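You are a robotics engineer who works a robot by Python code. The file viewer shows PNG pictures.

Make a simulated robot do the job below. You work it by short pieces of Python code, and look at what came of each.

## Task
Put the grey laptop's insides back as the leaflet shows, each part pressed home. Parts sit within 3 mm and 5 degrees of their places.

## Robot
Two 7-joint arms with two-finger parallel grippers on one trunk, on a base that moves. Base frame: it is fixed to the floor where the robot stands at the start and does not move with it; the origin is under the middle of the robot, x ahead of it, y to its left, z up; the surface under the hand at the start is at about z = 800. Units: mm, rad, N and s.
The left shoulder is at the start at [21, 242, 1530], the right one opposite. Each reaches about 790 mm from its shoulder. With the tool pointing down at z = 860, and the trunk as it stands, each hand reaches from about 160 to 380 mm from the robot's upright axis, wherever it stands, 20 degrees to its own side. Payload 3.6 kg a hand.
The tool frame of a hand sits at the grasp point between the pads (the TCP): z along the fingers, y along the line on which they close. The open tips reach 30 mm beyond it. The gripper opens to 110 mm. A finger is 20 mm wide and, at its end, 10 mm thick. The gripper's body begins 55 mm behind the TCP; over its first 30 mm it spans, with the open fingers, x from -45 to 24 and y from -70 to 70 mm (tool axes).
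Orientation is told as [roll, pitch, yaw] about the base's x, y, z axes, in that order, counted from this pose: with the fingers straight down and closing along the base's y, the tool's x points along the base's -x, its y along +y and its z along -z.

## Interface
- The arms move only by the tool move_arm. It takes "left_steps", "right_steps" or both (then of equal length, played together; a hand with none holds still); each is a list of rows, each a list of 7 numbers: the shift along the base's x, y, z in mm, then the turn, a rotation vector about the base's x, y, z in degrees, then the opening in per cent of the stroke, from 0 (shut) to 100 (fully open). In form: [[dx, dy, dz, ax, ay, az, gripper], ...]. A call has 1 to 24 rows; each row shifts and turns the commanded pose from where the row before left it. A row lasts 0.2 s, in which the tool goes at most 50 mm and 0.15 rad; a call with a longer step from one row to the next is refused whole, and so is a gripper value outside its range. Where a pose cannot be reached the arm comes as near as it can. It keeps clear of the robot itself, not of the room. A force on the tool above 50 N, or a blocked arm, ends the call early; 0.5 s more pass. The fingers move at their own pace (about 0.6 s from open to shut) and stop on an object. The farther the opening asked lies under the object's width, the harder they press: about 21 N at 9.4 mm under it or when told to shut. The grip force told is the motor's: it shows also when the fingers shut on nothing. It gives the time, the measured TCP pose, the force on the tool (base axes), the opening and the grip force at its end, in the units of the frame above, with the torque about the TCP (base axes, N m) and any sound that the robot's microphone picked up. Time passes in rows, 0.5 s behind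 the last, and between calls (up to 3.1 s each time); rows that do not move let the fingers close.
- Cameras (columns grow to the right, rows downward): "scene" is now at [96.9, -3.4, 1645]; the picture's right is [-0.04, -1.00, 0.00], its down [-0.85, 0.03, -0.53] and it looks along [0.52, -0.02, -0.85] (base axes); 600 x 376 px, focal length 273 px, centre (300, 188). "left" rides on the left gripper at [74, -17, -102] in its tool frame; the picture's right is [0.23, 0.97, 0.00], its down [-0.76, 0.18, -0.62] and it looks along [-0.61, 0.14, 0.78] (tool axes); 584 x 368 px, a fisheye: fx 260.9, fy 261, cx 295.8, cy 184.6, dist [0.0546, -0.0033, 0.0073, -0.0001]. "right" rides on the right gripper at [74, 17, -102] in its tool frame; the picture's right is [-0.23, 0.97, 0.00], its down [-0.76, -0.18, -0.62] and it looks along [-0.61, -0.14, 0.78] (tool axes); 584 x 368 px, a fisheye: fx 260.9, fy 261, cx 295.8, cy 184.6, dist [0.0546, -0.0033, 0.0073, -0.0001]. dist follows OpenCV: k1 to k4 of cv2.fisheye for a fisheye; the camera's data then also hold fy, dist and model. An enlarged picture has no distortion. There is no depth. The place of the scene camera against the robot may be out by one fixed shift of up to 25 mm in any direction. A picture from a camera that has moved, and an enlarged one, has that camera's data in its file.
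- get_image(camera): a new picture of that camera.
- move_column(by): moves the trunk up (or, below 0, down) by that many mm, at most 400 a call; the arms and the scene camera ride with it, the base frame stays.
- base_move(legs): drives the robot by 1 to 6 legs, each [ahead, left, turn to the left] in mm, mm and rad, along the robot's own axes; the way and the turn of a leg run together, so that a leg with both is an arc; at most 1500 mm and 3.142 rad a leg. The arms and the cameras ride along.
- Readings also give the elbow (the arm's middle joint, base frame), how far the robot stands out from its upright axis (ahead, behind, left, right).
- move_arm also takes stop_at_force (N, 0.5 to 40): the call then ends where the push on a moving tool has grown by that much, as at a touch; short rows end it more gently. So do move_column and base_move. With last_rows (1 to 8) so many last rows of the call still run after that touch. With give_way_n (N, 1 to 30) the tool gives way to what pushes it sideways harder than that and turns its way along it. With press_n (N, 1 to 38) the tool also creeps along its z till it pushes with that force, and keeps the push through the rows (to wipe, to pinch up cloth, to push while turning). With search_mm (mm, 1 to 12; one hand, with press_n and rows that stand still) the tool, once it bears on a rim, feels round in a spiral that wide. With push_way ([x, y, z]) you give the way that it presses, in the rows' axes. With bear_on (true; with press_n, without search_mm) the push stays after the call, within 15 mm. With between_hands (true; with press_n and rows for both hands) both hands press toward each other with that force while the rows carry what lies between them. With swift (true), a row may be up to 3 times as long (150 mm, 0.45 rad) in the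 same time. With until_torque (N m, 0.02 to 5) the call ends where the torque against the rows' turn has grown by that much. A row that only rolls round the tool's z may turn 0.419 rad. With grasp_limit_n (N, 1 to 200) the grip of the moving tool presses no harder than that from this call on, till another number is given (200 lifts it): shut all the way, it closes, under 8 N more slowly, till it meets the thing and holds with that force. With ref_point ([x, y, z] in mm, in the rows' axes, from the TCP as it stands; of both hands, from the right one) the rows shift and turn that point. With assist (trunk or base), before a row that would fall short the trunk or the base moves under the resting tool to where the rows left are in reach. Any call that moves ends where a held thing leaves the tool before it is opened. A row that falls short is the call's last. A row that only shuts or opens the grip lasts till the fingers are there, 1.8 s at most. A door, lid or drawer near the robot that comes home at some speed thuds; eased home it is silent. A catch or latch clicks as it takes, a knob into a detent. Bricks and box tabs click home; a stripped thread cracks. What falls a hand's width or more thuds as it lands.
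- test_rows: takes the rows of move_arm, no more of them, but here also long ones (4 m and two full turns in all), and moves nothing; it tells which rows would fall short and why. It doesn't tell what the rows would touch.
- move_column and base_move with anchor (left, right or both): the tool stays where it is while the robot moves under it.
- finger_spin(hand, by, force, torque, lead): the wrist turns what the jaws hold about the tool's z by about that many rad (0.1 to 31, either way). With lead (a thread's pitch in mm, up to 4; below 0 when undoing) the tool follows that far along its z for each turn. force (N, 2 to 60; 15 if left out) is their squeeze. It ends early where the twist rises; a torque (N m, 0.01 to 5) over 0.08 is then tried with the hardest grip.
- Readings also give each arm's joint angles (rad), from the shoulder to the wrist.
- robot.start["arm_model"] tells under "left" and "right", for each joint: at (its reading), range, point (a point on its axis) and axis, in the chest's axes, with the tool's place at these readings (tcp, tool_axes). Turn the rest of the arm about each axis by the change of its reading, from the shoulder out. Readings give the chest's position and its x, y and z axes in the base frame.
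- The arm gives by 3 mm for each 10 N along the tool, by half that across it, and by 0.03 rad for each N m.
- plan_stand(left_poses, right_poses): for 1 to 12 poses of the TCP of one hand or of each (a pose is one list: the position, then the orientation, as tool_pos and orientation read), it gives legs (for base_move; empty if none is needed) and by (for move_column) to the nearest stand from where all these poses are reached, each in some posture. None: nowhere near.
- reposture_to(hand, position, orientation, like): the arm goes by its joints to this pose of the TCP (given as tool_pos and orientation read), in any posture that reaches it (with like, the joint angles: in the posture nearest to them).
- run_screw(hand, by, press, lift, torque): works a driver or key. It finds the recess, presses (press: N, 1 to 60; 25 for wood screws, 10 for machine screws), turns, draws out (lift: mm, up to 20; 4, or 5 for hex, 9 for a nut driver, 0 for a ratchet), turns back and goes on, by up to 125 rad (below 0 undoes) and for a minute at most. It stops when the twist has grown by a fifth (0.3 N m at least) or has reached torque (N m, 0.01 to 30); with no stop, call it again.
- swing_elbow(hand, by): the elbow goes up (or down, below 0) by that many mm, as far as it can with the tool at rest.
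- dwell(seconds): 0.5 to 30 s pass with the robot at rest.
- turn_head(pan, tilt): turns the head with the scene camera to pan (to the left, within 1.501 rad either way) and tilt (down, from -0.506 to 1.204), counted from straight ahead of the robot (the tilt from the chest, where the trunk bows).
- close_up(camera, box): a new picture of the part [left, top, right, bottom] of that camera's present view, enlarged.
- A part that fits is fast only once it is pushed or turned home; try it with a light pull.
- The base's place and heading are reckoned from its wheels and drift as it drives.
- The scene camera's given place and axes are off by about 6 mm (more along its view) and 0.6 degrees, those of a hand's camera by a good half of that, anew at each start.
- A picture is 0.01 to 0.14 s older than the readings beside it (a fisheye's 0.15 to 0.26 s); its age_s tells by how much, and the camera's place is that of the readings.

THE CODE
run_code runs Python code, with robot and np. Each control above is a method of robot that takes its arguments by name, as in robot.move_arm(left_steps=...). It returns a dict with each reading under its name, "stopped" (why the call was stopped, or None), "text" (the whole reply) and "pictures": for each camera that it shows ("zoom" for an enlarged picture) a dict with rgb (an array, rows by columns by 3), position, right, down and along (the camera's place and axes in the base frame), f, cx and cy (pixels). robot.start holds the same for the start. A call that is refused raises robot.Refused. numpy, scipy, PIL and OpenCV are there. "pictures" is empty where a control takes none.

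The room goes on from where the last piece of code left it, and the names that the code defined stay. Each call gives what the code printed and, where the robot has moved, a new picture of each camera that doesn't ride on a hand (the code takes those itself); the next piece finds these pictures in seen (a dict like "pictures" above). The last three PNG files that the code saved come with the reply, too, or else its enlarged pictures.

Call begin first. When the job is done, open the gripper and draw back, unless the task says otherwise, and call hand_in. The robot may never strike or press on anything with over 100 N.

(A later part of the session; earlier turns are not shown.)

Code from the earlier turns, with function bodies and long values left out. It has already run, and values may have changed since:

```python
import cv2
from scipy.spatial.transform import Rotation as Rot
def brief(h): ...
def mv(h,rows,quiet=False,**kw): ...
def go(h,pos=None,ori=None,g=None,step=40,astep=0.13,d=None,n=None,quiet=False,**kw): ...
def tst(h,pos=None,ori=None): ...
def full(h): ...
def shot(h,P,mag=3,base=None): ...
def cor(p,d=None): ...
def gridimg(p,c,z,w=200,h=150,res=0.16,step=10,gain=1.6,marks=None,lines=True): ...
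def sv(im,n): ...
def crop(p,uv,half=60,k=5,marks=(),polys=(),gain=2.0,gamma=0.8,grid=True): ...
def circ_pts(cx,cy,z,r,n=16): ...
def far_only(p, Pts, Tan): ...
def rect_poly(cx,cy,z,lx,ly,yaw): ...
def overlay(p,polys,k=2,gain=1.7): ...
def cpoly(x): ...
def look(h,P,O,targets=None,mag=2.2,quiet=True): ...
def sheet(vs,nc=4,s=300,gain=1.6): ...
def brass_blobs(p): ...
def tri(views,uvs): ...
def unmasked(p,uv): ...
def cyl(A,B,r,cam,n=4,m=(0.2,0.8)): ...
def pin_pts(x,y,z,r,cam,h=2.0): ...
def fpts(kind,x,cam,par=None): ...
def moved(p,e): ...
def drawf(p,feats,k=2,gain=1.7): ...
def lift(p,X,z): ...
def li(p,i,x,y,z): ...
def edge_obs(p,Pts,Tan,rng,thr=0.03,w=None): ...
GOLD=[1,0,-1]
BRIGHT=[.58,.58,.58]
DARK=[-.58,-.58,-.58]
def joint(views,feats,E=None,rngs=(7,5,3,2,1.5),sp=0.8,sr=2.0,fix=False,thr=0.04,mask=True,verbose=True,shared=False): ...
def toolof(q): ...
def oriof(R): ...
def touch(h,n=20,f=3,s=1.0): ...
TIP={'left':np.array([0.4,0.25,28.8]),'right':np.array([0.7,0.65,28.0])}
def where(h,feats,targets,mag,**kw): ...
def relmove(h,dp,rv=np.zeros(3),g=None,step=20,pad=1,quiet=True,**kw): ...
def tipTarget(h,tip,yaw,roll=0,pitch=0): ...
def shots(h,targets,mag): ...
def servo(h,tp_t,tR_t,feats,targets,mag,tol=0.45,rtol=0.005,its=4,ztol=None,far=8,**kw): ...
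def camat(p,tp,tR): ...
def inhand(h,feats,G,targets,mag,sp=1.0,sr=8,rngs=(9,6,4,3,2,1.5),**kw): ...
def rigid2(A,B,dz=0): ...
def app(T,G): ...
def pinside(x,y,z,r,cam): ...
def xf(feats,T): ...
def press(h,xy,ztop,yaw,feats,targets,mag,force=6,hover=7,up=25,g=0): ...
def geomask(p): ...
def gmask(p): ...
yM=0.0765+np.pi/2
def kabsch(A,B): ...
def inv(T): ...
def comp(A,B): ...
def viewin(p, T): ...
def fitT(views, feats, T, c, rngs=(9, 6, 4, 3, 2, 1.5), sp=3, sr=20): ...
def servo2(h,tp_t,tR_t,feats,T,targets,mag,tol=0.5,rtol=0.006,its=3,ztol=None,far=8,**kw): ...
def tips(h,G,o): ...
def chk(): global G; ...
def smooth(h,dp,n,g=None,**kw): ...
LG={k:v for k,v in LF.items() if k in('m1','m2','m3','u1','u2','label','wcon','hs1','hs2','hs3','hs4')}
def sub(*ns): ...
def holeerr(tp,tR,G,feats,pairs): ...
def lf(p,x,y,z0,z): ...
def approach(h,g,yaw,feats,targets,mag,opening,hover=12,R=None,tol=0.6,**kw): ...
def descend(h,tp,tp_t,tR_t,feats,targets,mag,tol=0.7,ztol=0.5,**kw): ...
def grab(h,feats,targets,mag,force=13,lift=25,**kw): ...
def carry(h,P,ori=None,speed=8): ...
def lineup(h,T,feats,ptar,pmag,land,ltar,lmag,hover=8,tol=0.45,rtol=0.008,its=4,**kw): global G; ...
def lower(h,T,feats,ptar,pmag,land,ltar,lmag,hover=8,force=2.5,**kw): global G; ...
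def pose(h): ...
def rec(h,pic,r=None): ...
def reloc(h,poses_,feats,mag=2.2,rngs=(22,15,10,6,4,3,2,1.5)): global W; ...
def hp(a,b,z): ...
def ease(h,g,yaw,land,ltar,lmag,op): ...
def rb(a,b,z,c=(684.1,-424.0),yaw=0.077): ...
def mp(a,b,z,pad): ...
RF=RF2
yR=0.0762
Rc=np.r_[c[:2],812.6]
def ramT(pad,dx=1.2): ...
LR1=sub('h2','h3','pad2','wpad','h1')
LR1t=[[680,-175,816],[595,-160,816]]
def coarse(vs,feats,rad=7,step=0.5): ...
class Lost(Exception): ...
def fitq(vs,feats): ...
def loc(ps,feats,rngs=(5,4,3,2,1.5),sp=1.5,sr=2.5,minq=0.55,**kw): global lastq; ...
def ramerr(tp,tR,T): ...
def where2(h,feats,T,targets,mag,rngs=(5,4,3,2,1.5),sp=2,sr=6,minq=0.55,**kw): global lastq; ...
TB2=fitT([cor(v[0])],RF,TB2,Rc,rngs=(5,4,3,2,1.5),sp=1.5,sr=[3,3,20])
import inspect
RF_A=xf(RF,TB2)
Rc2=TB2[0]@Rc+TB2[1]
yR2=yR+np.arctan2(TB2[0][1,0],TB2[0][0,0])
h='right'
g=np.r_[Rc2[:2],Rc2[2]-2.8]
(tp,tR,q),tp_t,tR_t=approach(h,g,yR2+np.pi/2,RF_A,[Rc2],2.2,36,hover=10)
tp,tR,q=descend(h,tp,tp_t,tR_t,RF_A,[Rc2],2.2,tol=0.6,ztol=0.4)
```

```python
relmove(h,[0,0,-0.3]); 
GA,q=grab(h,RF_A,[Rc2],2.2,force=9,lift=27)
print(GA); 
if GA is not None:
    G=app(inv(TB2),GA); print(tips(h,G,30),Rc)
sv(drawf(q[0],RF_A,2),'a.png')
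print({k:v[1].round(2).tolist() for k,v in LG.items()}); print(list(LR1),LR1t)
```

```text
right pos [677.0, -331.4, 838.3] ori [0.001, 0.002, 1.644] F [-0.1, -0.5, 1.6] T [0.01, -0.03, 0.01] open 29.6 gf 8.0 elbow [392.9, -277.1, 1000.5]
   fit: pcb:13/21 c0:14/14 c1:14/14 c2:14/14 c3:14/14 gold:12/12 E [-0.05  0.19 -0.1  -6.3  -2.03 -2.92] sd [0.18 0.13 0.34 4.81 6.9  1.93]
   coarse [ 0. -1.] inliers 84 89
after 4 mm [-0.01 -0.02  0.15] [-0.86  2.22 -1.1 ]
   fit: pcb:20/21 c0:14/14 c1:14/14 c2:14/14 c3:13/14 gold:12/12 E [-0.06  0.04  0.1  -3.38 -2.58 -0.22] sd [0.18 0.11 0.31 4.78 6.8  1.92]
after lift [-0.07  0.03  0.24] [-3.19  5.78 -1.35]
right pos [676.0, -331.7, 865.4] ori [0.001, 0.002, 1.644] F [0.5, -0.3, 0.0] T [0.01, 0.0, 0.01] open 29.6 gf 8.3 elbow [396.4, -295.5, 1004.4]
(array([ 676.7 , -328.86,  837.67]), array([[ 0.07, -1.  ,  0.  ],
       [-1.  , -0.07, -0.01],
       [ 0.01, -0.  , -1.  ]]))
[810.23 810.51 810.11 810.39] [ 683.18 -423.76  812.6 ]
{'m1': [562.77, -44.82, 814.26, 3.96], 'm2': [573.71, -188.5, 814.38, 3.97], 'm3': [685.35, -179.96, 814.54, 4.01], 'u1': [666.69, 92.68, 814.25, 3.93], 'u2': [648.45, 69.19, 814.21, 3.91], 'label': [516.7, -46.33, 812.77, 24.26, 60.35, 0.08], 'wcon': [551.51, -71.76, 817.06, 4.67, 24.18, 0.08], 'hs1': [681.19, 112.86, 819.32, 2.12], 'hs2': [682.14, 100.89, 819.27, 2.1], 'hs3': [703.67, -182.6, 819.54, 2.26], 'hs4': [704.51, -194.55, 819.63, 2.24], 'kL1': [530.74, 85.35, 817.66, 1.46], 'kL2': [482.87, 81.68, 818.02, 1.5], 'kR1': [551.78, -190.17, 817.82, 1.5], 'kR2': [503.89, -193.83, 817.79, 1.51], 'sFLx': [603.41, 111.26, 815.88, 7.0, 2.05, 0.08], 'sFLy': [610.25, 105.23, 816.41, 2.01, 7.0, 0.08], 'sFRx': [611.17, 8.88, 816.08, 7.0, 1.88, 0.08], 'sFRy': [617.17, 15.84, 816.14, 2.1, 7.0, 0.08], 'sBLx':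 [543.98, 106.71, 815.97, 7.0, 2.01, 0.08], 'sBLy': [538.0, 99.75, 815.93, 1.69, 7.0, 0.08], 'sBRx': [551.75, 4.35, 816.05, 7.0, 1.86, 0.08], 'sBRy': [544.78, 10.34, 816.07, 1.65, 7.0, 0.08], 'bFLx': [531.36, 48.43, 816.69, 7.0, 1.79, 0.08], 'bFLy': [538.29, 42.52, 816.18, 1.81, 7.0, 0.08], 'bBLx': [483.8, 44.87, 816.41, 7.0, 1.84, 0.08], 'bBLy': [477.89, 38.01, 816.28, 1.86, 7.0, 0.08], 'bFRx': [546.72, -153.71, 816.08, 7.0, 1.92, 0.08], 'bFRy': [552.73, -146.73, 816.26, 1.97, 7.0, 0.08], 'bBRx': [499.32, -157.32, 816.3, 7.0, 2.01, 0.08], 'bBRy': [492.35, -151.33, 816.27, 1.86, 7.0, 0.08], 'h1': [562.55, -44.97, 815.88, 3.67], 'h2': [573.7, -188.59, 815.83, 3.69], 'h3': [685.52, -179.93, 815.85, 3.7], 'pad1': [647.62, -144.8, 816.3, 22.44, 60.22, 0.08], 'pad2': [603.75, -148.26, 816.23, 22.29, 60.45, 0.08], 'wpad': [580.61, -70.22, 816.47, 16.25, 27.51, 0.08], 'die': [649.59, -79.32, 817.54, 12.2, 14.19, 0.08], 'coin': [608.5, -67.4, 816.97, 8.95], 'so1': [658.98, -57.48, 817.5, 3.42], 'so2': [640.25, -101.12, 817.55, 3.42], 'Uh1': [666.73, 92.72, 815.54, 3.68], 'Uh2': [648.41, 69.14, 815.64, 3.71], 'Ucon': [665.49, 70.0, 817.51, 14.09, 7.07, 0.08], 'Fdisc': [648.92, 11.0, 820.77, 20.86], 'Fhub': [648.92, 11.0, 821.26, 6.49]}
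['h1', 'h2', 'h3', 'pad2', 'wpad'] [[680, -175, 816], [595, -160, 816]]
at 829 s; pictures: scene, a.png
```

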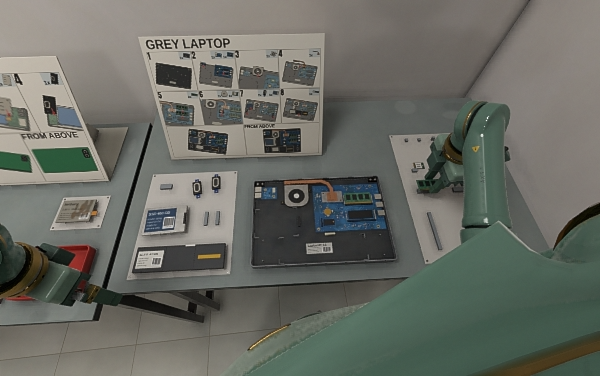

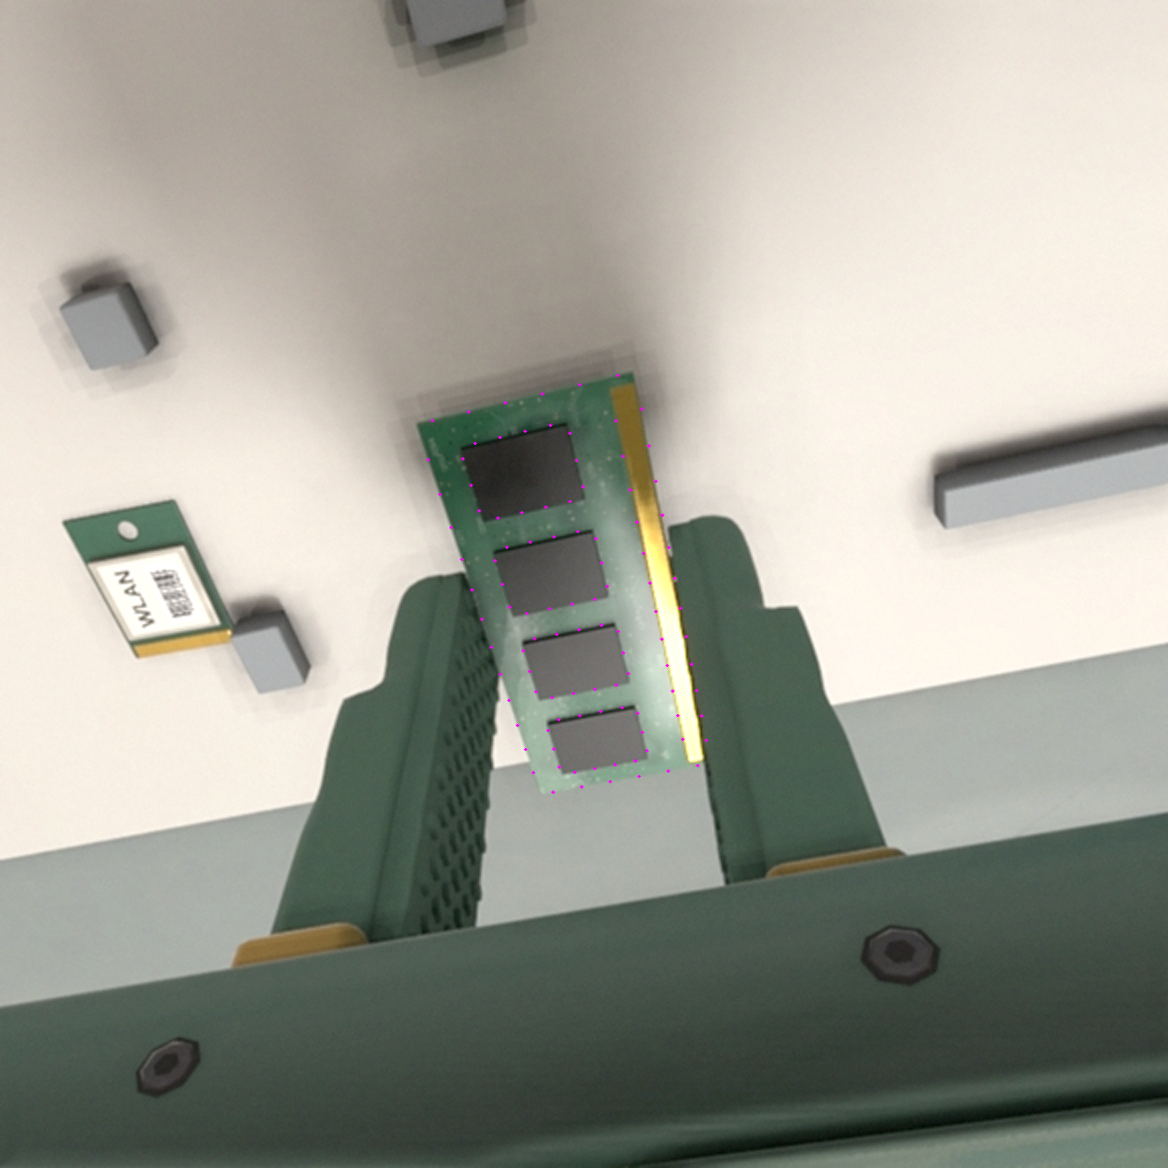

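```python
TR2=ramT('pad2'); tp_t,tR_t=app(TR2,G); print(tp_t,oriof(tR_t))
print(tst(h,np.r_[tp_t[:2],866],oriof(tR_t)))
ok=carry(h,np.r_[tp_t[:2],867],oriof(tR_t),speed=6)
LR2=sub('h1','h2','h3','wpad','kR1','kR2','bFRx','bFRy','hs3','hs4'); LR2t=[[670,-175,816],[575,-170,816]]
tp,tR,q=where(h,LR2,LR2t,2.6)
print(tp-tp_t)
sv(np.hstack([drawf(v,LR2,1) for v in q]),'a.png'); sv(cv2.resize(full(h)['rgb'],None,fx=2,fy=2),'b.png')
```

```text
[ 605.55 -147.57  843.6 ] [-0.    0.01  1.64]
every row is in reach
right pos [603.8, -147.0, 867.9] ori [-0.002, 0.015, 1.644] F [-0.9, -0.4, 0.6] T [0.01, -0.01, 0.0] open 29.6 gf 8.0 elbow [331.0, -221.8, 998.6]
   fit: hs3:12/12 hs4:12/12 h3:12/12 kR1:12/12 kR2:12/12 bFRx:5/10 bFRy:3/7 h2:12/12 E [-0.62  0.35 -0.25  0.36 -1.92  2.82] sd [0.11 0.12 0.12 2.3  1.27 0.49]
   coarse [3.  0.5] inliers 85 94
[ 1.41  2.44 22.97]
at 837 s; pictures: scene, a.png, b.png
```

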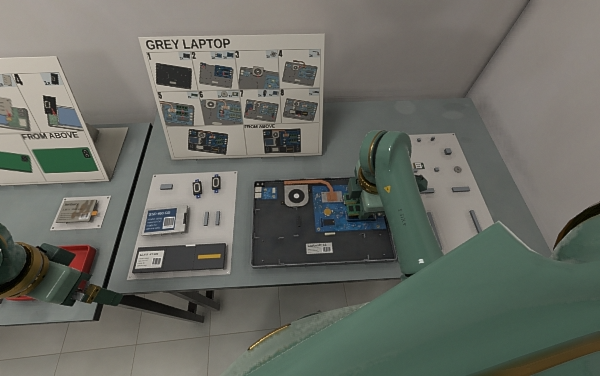

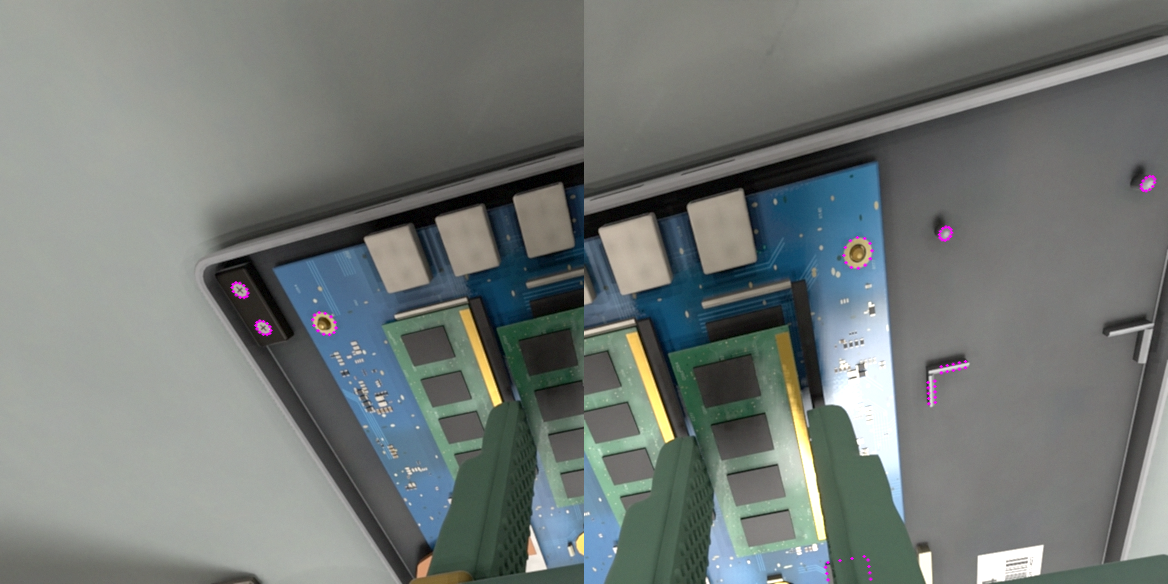

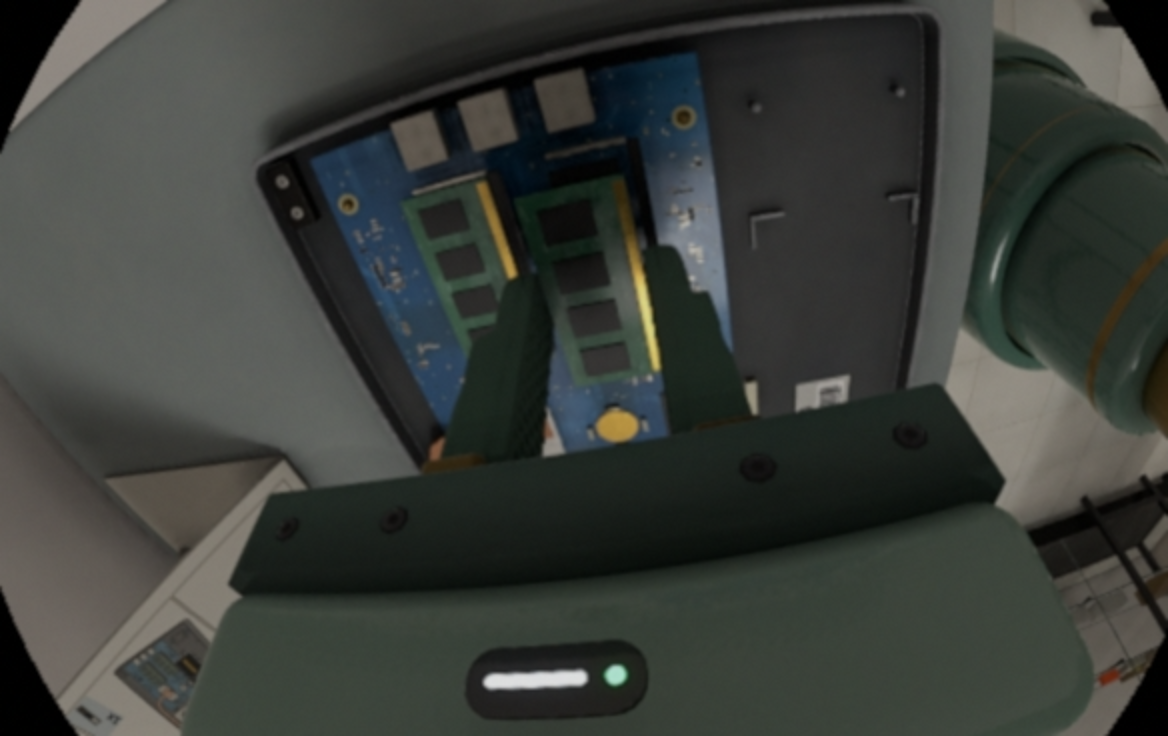

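```python
tp,tR,q=lineup(h,TR2,RF,[Rc],2.2,LR2,LR2t,2.6,hover=7.5,tol=0.45,rtol=0.007)
print(ramerr(tp,tR,TR2)); print(tips(h,(tp,tR),30))
T1=ramT('pad1'); F1=xf({k:RF[k] for k in ('pcb','c0','c1','gold')},T1)
sv(np.hstack([drawf(v,{**LR2,**F1},1) for v in q]),'a.png')
try:
    Tm=fitT([q[0]],{k:RF[k] for k in ('c0','c1')},T1,Rc,rngs=(4,3,2,1.5),sp=[1.5,1.5,0.3],sr=[2,2,10]); print(Tm[0]@Rc+Tm[1]-(T1[0]@Rc+T1[1]))
except Exception as e: print(e)
```

```text
hold change [-0.07  0.03 -0.17] [-1.49 -1.19 -0.84]
   fit: hs3:12/12 hs4:12/12 h3:12/12 kR1:12/12 bFRx:5/10 bFRy:5/10 h2:12/12 E [-0.24 -0.29  0.54  0.46 -0.41  3.31] sd [0.11 0.09 0.14 2.31 1.91 0.7 ]
   coarse [2. 0.] inliers 76 82
   err [ 0.07 -0.11 -1.49] [-0.4 -2.8 -8.9]
   err [ 0.4  -0.12  0.31] [ 3.5 -3.5 -0.2]
[[-0.49  0.03  7.03]
 [-0.48  0.03  7.25]
 [-0.48  0.03  7.36]
 [-0.49  0.03  7.14]]
[822.5  822.82 822.45 822.77]
   fit: c1:6/6 E [ 0.18  0.15  0.01 -0.   -0.    0.13] sd [0.22 0.23 0.3  2.   2.   9.63]
[-0.18 -0.15 -0.01]
at 843 s; pictures: scene, a.png
```

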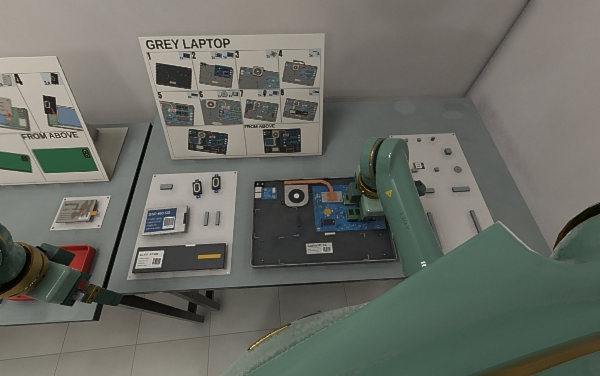

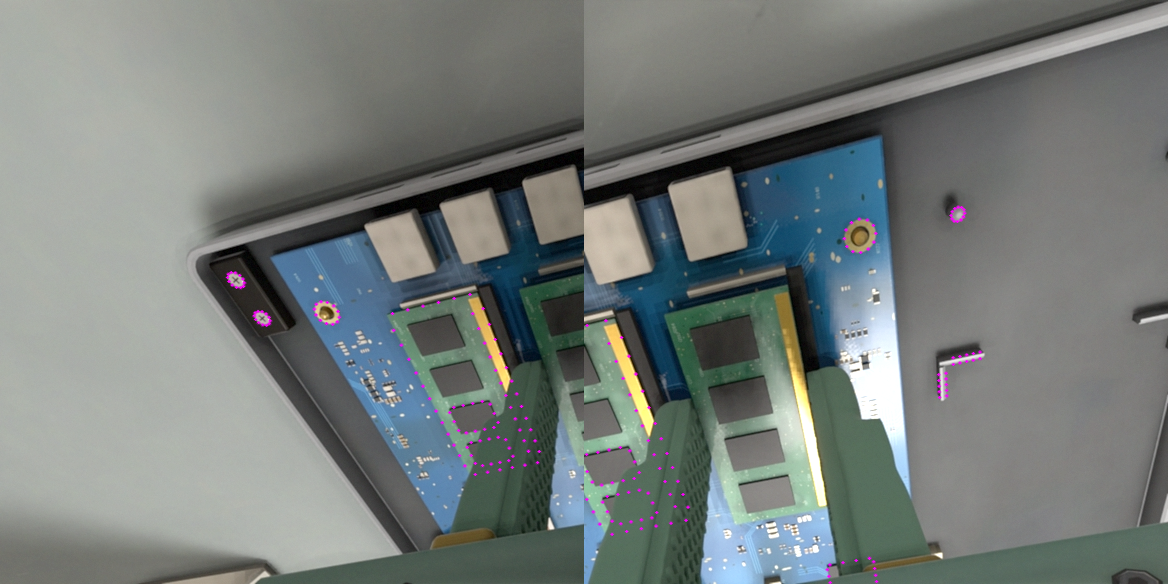

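```python
tp_t,tR_t=app(TR2,G)
relmove(h,tp_t+[0,0,4.2]-tp,step=1,stop_at_force=2)
for k in range(4):
    tp,tR,q=where(h,LR2,LR2t,2.6,verbose=False); e=ramerr(tp,tR,TR2); print(e.mean(0).round(2),e[:,0],tips(h,(tp,tR),30))
    m=e.mean(0)
    if abs(m[0])<0.3 and abs(m[1])<0.3 and m[2]<4.7: break
    relmove(h,np.r_[-m[:2]*0.7,(4.1-m[2])*0.7],stop_at_force=2)
print(brief(h))
sv(np.hstack([drawf(v,LR2,1) for v in q]),'a.png')
```

```text
[ 0.93 -0.54  4.5 ] [0.93 0.93 0.93 0.93] [819.83 820.11 819.76 820.04]
[-0.29 -0.42  4.77] [-0.29 -0.29 -0.29 -0.29] [820.12 820.4  820.01 820.29]
[ 0.08 -0.01  4.25] [0.09 0.08 0.08 0.09] [819.61 819.88 819.49 819.77]
right pos [602.6, -149.4, 848.5] ori [-0.003, 0.013, 1.637] F [-0.4, 0.5, -0.5] T [0.03, 0.02, 0.02] open 29.6 gf 7.8 elbow [329.6, -227.5, 1001.3]
at 848 s; pictures: scene, a.png
```

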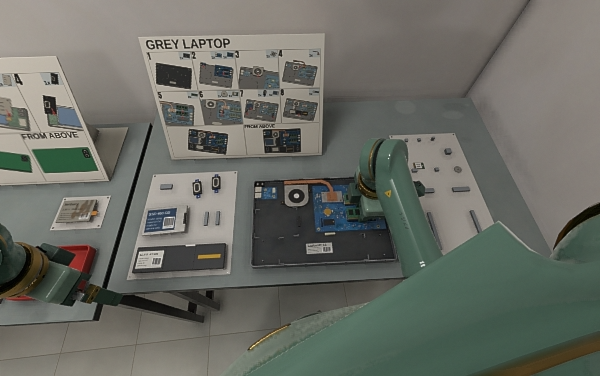

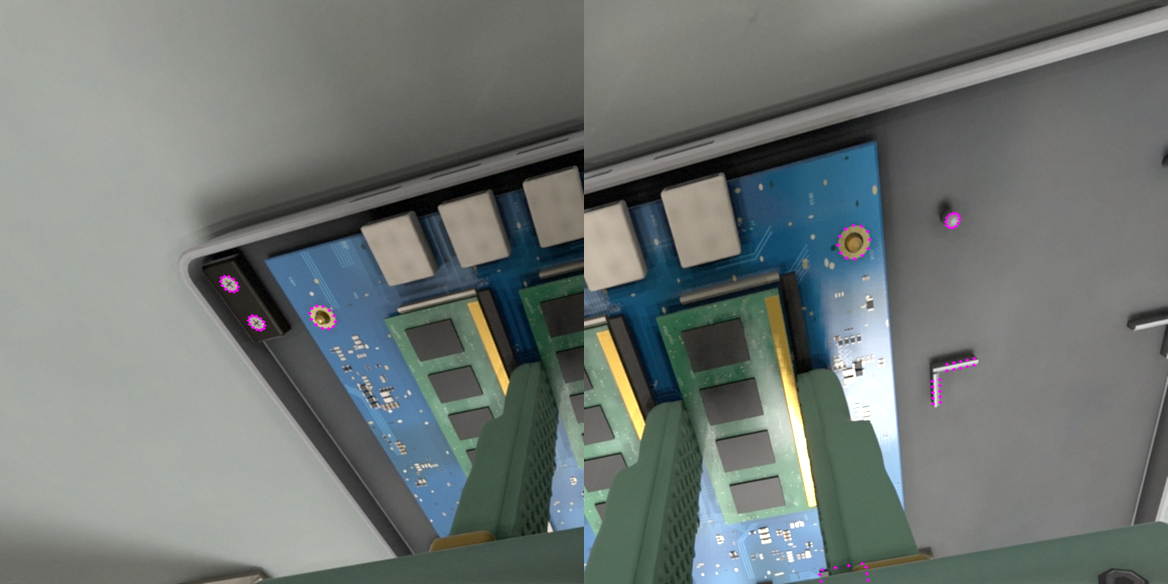

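```python
mv(h,[[0,0,0,0,0,0,34/1.1]]*6)
relmove(h,[0,0,14],step=3)
tp,tR,q=where(h,LR2,LR2t,2.6,verbose=False)
f=full(h); v=cor(shot(h,[605,-148,818],2.6,f))
for k in ('position','right','down','along','tp'): pass
qq=camat(shot(h,[605,-148,818],2.6,f),tp,tR)
Tm=fitT([qq],RF,TR2,Rc,rngs=(4,3,2,1.5),sp=[2,2,1.5],sr=[20,20,20]); print(Tm[0]@Rc+Tm[1]-(TR2[0]@Rc+TR2[1]),Rot.from_matrix(Tm[0]@TR2[0].T).as_rotvec()*1000)
sv(drawf(qq,xf(RF,TR2),2),'a.png')
```

```text
right pos [602.2, -149.0, 848.6] ori [-0.003, 0.015, 1.637] F [-0.5, 0.0, -0.5] T [-0.02, 0.03, -0.03] open 33.8 gf 0.1 elbow [329.6, -227.5, 1001.3]
   fit: pcb:25/36 c0:14/14 c1:14/14 c2:14/14 c3:14/14 gold:12/12 E [-0.21 -0.07  0.06 -6.85 -4.46 -1.15] sd [ 0.04  0.16  0.36  5.76 10.07  1.78]
[ 0.21  0.07 -0.06] [6.85 4.47 1.15]
at 851 s; pictures: scene, a.png
```

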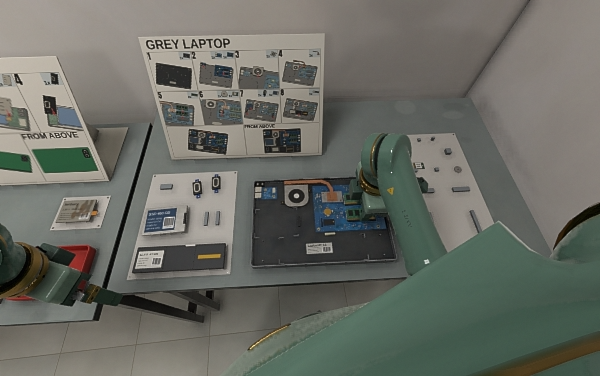

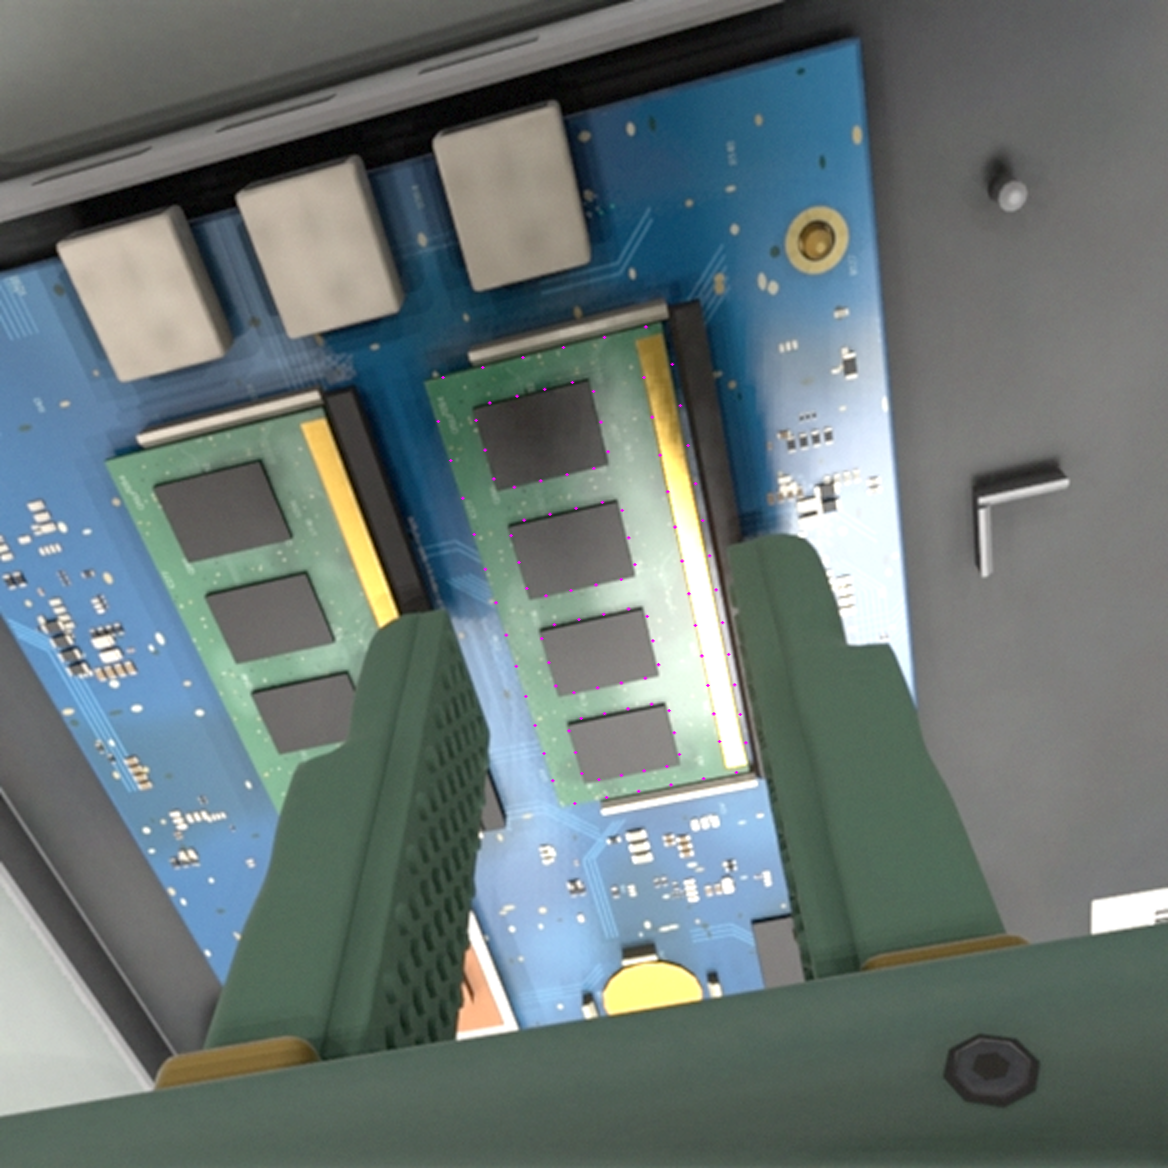

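```python
c2=TR2[0]@Rc+TR2[1]
q=press(h,c2[:2]+[0.5,0],819.0,yM,LR2,LR2t,2.6,force=6)
sv(np.hstack([drawf(v,LR2,1) for v in q]),'a.png')
```

```text
fit: hs3:12/12 hs4:12/12 h3:12/12 kR1:12/12 bFRx:5/10 bFRy:4/10 h2:12/12 E [-0.56 -0.01  0.46  0.57 -0.35  4.5 ] sd [0.11 0.1  0.14 2.33 1.95 0.71]
   coarse [3.5 0.5] inliers 74 80
   err [ 0.15 -0.17  0.82] [8.2 1.9 4.2]
  >> heard: snap | stopped in row 13 (right hand): the force on the tool changed by as much as was asked; the commanded pose now lies on the row's line, as far along as the tool got
right pos [602.2, -150.7, 847.6] ori [-0.002, 0.006, 1.634] F [-1.7, 0.4, 0.0] T [0.03, 0.0, -0.06] open 0.0 gf 16.5 elbow [327.7, -233.8, 998.1]
tip [ 604.74 -148.68  819.05]
right pos [602.3, -150.8, 847.4] ori [-0.002, 0.006, 1.634] F [-1.8, -1.4, 3.7] T [-0.01, 0.02, 0.01] open 0.0 gf 16.6 elbow [326.7, -229.6, 997.8]
tip after [ 604.78 -148.65  819.  ]
at 865 s; pictures: scene, a.png
```

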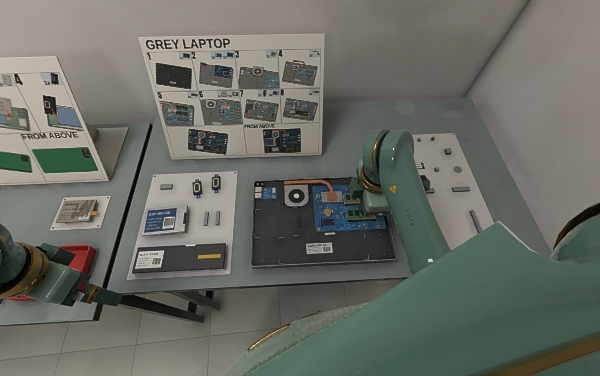

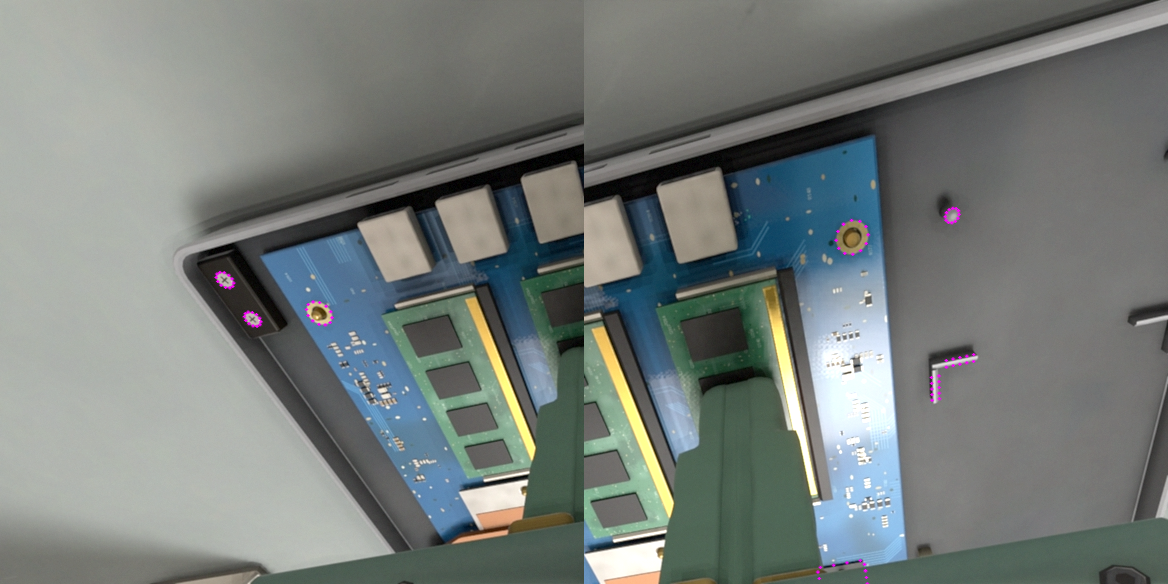

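```python
go(h,[600,-120,890],[0,0,1.647],g=70,quiet=True)
VS=[]
for Pp,Oo in [([595,-60,870],[0,0,1.647]),([595,-55,870],[0,0,0.86]),([585,-68,870],[0,0,0.08]),([605,-68,880],[0,0,2.4])]:
    v=look(h,Pp,Oo,[[595,-68,817]],mag=2.6)
    if v: VS.append(v[0])
print(len(VS))
LC=sub('h1','h2','h3','wpad','coin','label','wcon','sFRx','sFRy','sBRx','sBRy','Fhub','Fdisc')
QS=[]
for v in VS:
    try: QS.append(loc([v],LC)[0])
    except Lost as e: print('lost',e)
sv(np.hstack([gridimg(p,[595,-68],817.5,70,70,0.12,10,lines=False) for p in QS[:2]]),'a.png')
sv(np.hstack([gridimg(p,[595,-68],817.5,70,70,0.12,10,lines=False) for p in QS[2:]]),'b.png')
```

```text
4
   fit: label:7/7 wcon:15/15 sFRx:5/10 sFRy:10/10 sBRx:5/10 sBRy:8/10 h1:11/12 wpad:19/24 coin:11/12 Fdisc:6/9 Fhub:9/12 E [-0.19  0.58 -0.14  0.09 -3.89  2.84] sd [0.1  0.1  0.17 1.71 1.58 0.73]
   coarse [3.  0.5] inliers 131 131
   fit: label:12/12 wcon:16/18 sFRx:5/10 sFRy:5/10 h1:12/12 wpad:20/23 coin:11/12 Fdisc:6/7 Fhub:5/10 E [-0.26 -0.36  0.07  2.36 -2.44  1.85] sd [0.11 0.1  0.15 1.84 1.95 0.71]
   coarse [2.5 1. ] inliers 110 118
   fit: label:9/9 wcon:18/18 sBRx:5/10 h1:12/12 wpad:20/24 coin:11/12 E [ 0.16 -0.38 -0.15 -0.6   0.16  1.86] sd [0.12 0.13 0.15 2.2  2.11 1.18]
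   coarse [2. 0.] inliers 78 86
   fit: label:20/20 wcon:12/12 sFRx:4/4 sBRx:10/10 sBRy:5/10 h1:12/12 wpad:24/24 coin:9/12 Fhub:3/4 E [-0.33 -0.17  0.27  1.27 -1.94  1.72] sd [0.13 0.14 0.3  1.87 1.71 1.06]
   coarse [1.5 0.5] inliers 103 109
at 877 s; pictures: scene, a.png, b.png
```

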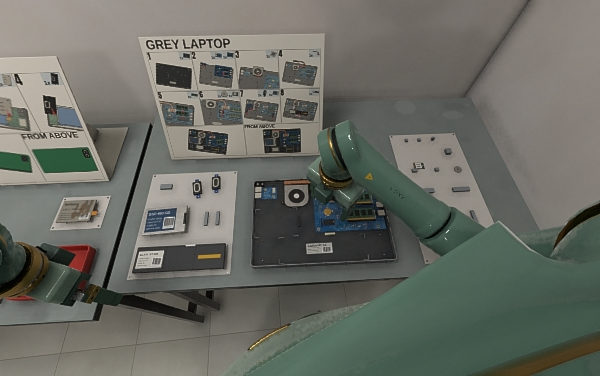

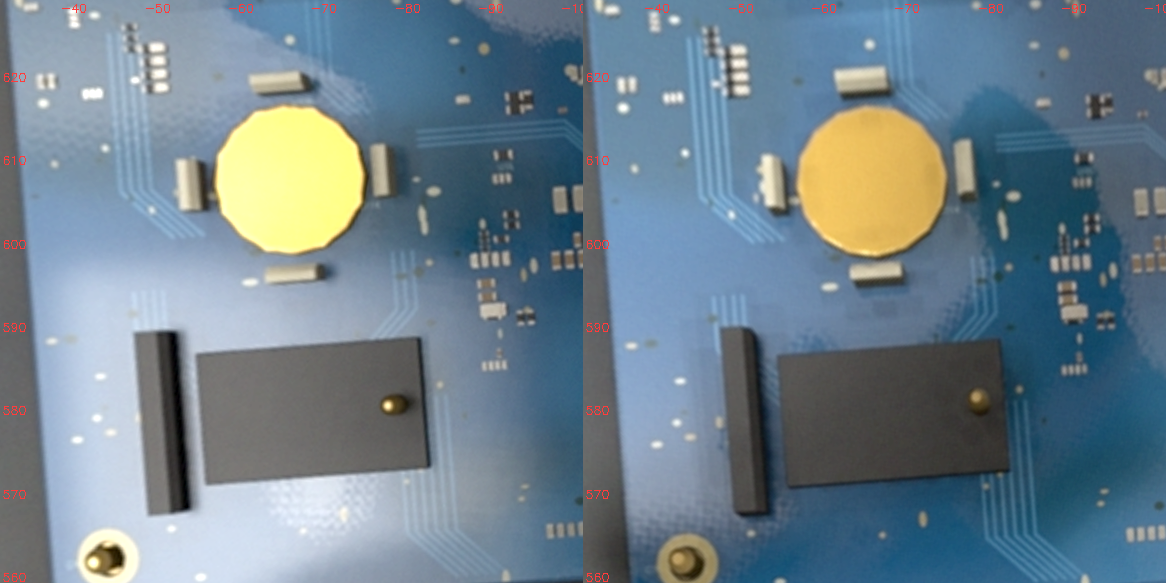

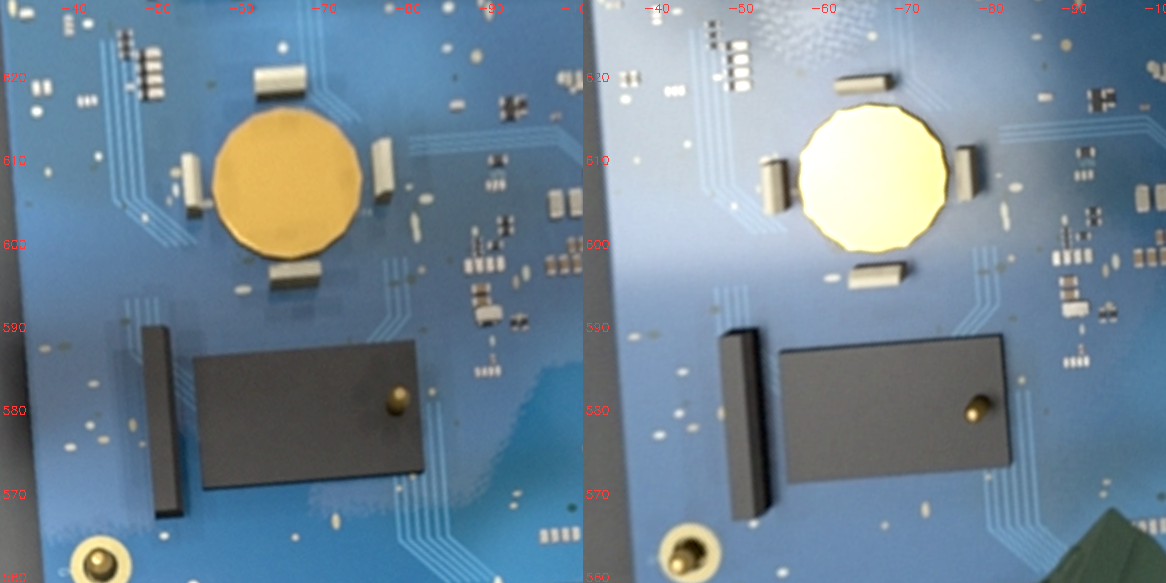

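```python
yl=0.0765; cc=np.array([608.45,-67.5])
SF={'wbar':['r',np.array([579.3,-52.2,818.7,22,3,yl]),[2,2,2,0.5,0.5,0.01],{'n':(2,8),'m':0.8},DARK],
    'wpad':LG['wpad'],'coin':LG['coin'],'h1':LG['h1'],'wcon':LG['wcon'],'label':LG['label']}
fs,E_,QS2=joint(QS,SF,rngs=(3,2,1.5,1.5),sp=0.2,sr=1)
def crp(p,P,w=9,s=390):
    c=crop(p,P,w) if False else None
ims=[]
for p in QS2:
    ims.append(gridimg(p,[581.3,-80.8],817.5,12,12,0.04,2,lines=True))
for p in QS2:
    ims.append(gridimg(p,[608,-79],817.5,12,12,0.04,2,lines=True))
sv(np.vstack([np.hstack(ims[:4]),np.hstack(ims[4:])]),'a.png')
print([np.round(p['position'],0) for p in QS2])
```

```text
wbar [579.255, -52.259, 817.937, 22.815, 3.698, 0.076] 4 inl 0.73 med 0.43
wpad [580.624, -70.132, 816.465, 16.296, 27.289, 0.076] 4 inl 0.92 med 0.14
coin [608.543, -67.456, 816.948, 8.939] 4 inl 0.92 med 0.28
h1 [562.635, -44.948, 815.835, 3.695] 4 inl 1.00 med 0.10
wcon [551.491, -71.813, 817.172, 4.586, 24.128, 0.078] 4 inl 0.97 med 0.07
label [516.696, -46.329, 812.81, 24.234, 60.347, 0.076] 4 inl 1.00 med 0.09
[array([ 587., -138.,  977.]), array([ 532., -102.,  979.]), array([510., -58., 977.]), array([ 650., -130.,  989.])]
at 877 s; pictures: a.png
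```

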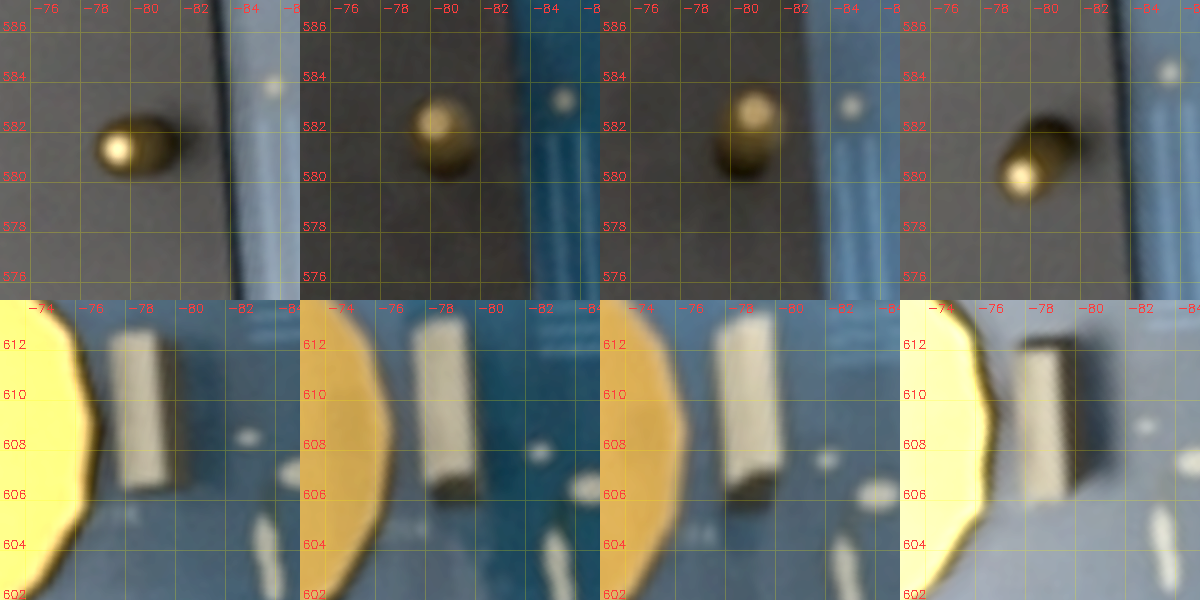

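```python
LG['wbar']=fs['wbar']; PIN=np.array([581.43,-80.55,820.5]); CC=np.array([608.52,-67.45])
go(h,[620,-150,900],[0,0,1.647],quiet=True)
VC=[];VW=[]
for Pp,Oo in [([745,-330,872],[0,0,1.647]),([748,-335,870],[0,0,0.8]),([745,-345,870],[0,0,0.0]),([740,-420,870],[0,0,0.0]),([740,-425,870],[0,0,0.8]),([735,-425,870],[0,0,1.647])]:
    v=look(h,Pp,Oo,[[757,-331,806],[742,-432,807]],mag=2.8)
    if v: VW.append(cor(v[0])); VC.append(cor(v[1]))
print(len(VW))
sv(np.hstack([gridimg(p,[752,-331],806,56,56,0.14,10,lines=False) for p in VW[:3]]),'a.png')
sv(np.hstack([gridimg(p,[742,-432],807,40,40,0.1,10,lines=False) for p in VC[-3:]]),'b.png')
```

```text
6
at 892 s; pictures: scene, a.png, b.png
```

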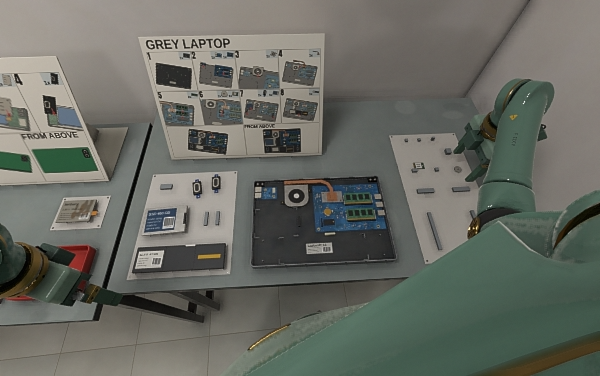

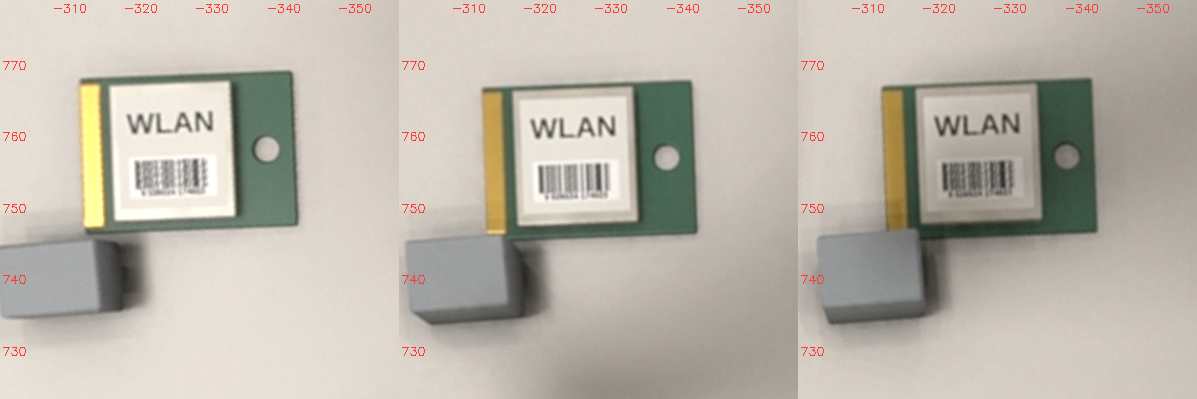

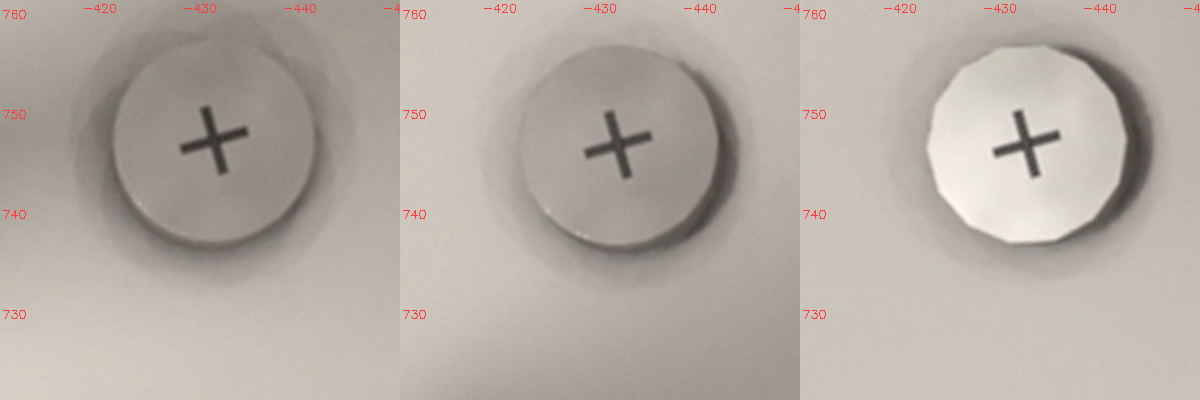

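```python
pr_=[3,3,3,0.5,0.5,0.03]; pc3=[3,3,3,0.3]
WF={'pcb':['r',np.array([757.6,-328.9,805.5,22,30,0.04]),pr_,{'n':(6,8),'sides':'FBLR','m':0.85},DARK],
    'hole':['c',np.array([758,-339.4,805.5,1.75]),pc3,{'n':12},BRIGHT],
    'shield':['r',np.array([757.6,-326.3,807,19,17,0.04]),pr_,{'n':(5,5),'m':0.8},BRIGHT],
    'gold':['r',np.array([757,-315.4,805.6,20.5,2.8,0.04]),pr_,{'n':(2,6),'sides':'R','m':0.8},[1,0,-1]]}
vv=[]
for p in VW[:3]+VW[3:]:
    try: vv.append(loc([p],WF,minq=0.3,sp=2,sr=1.5)[0])
    except Exception as e: print('x',e)
sv(np.hstack([gridimg(p,[757,-329],805.5,40,40,0.1,10,lines=False) for p in vv[:3]]),'a.png')
sv(np.hstack([gridimg(p,[757,-329],805.5,40,40,0.1,10,lines=False) for p in vv[3:]]),'b.png')
```

```text
   fit: pcb:16/22 hole:8/12 shield:20/20 E [-0.3  -0.88  1.22  0.08  0.06 -0.04] sd [0.13 0.28 0.59 1.49 1.5  1.43]
   coarse [-1.   1.5] inliers 48 62
   fit: pcb:15/27 hole:12/12 shield:10/20 E [-0.9  -0.91  1.95 -0.08 -0.03 -0.01] sd [0.28 0.2  0.66 1.49 1.49 1.45]
   coarse [0.  1.5] inliers 39 62
   fit: pcb:17/27 hole:9/12 shield:15/20 E [-0.81 -0.92  0.97 -0.03 -0.08 -0.01] sd [0.34 0.12 0.65 1.49 1.49 1.45]
   coarse [0. 2.] inliers 55 62
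   fit: pcb:12/22 hole:11/12 shield:17/20 E [-0.98 -0.85  1.49  0.15  0.1   0.  ] sd [0.44 0.36 0.78 1.48 1.49 1.47]
   coarse [0.5 0. ] inliers 48 62
   fit: pcb:11/22 hole:10/12 shield:14/16 E [-0.34 -1.76  1.5   0.1  -0.01  0.03] sd [0.48 0.73 0.94 1.48 1.49 1.47]
   coarse [0.5 2. ] inliers 39 62
   fit: pcb:16/22 hole:8/12 shield:20/20 E [-0.71 -1.79  2.09  0.26 -0.    0.1 ] sd [0.22 0.69 0.72 1.48 1.49 1.45]
   coarse [0.5 2.5] inliers 56 62
at 892 s; pictures: a.png, b.png
```

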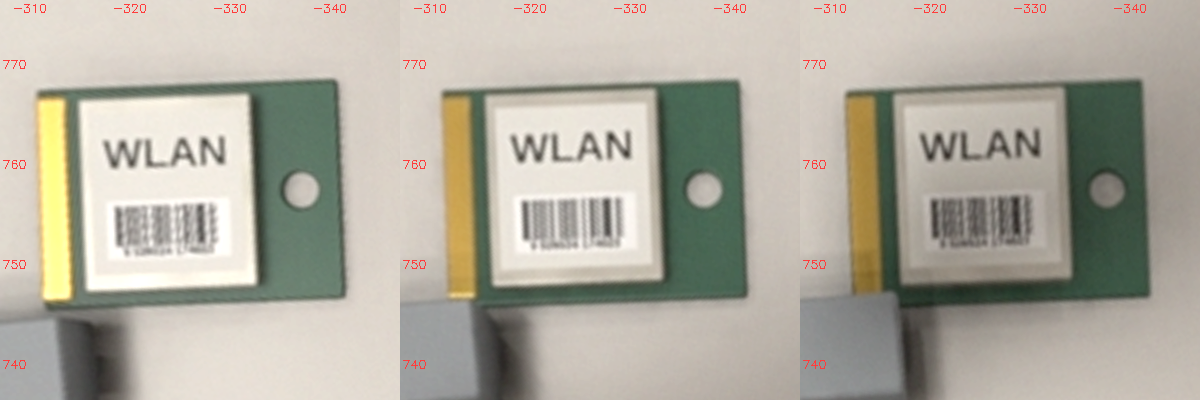

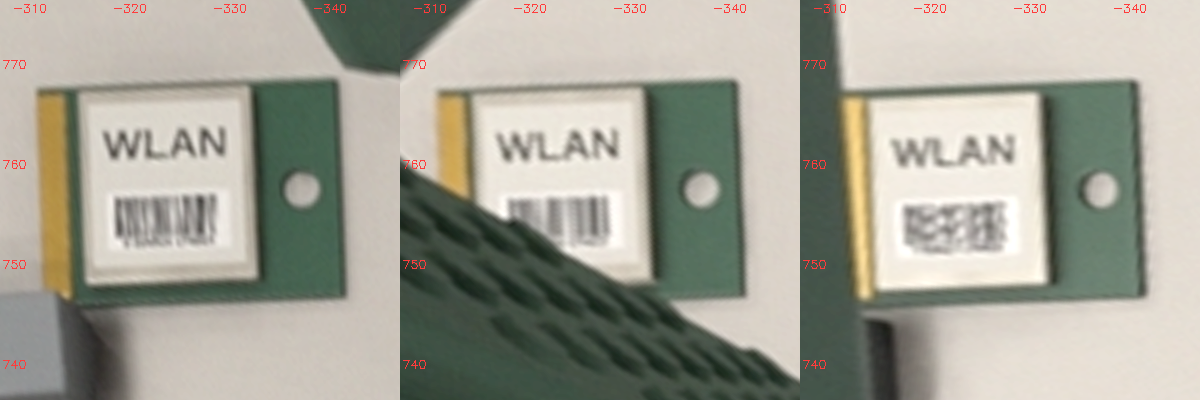

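```python
WF['gold']=['r',np.array([757.0,-314.5,805.6,20.4,3.0,0.04]),pr_,{'n':(2,6),'sides':'R','m':0.8},GOLD]
WF2,E_,vv2=joint([cor(p) if False else p for p in VW],WF,E=None,rngs=(14,9,6,4,3,2,1.5,1.5),sp=1.0,sr=1.5)
print(E_.round(2))
sv(np.hstack([crop(p,[757,-329,806],22) if False else drawf(p,WF2,1) for p in vv2[:2]]),'a.png')
```

```text
pcb [758.408, -329.926, 803.64, 22.073, 27.55, 0.037] 6 inl 0.95 med 0.16
hole [758.865, -339.472, 803.31, 1.627] 6 inl 1.00 med 0.11
shield [758.347, -326.848, 805.03, 19.045, 17.129, 0.039] 6 inl 1.00 med 0.09
[[-0.56  0.09 -0.46 -0.03  0.08 -0.02]
 [-0.52  0.24  0.95  0.16  0.06  0.06]
 [-0.74  1.42  0.4   0.21  0.19 -0.  ]
 [ 0.34 -1.12 -0.6  -0.27  0.   -0.13]
 [ 0.71 -0.46 -0.05 -0.15 -0.1  -0.16]
 [ 0.5   0.02  0.41 -0.05 -0.14 -0.06]]
at 892 s; pictures: a.png
```

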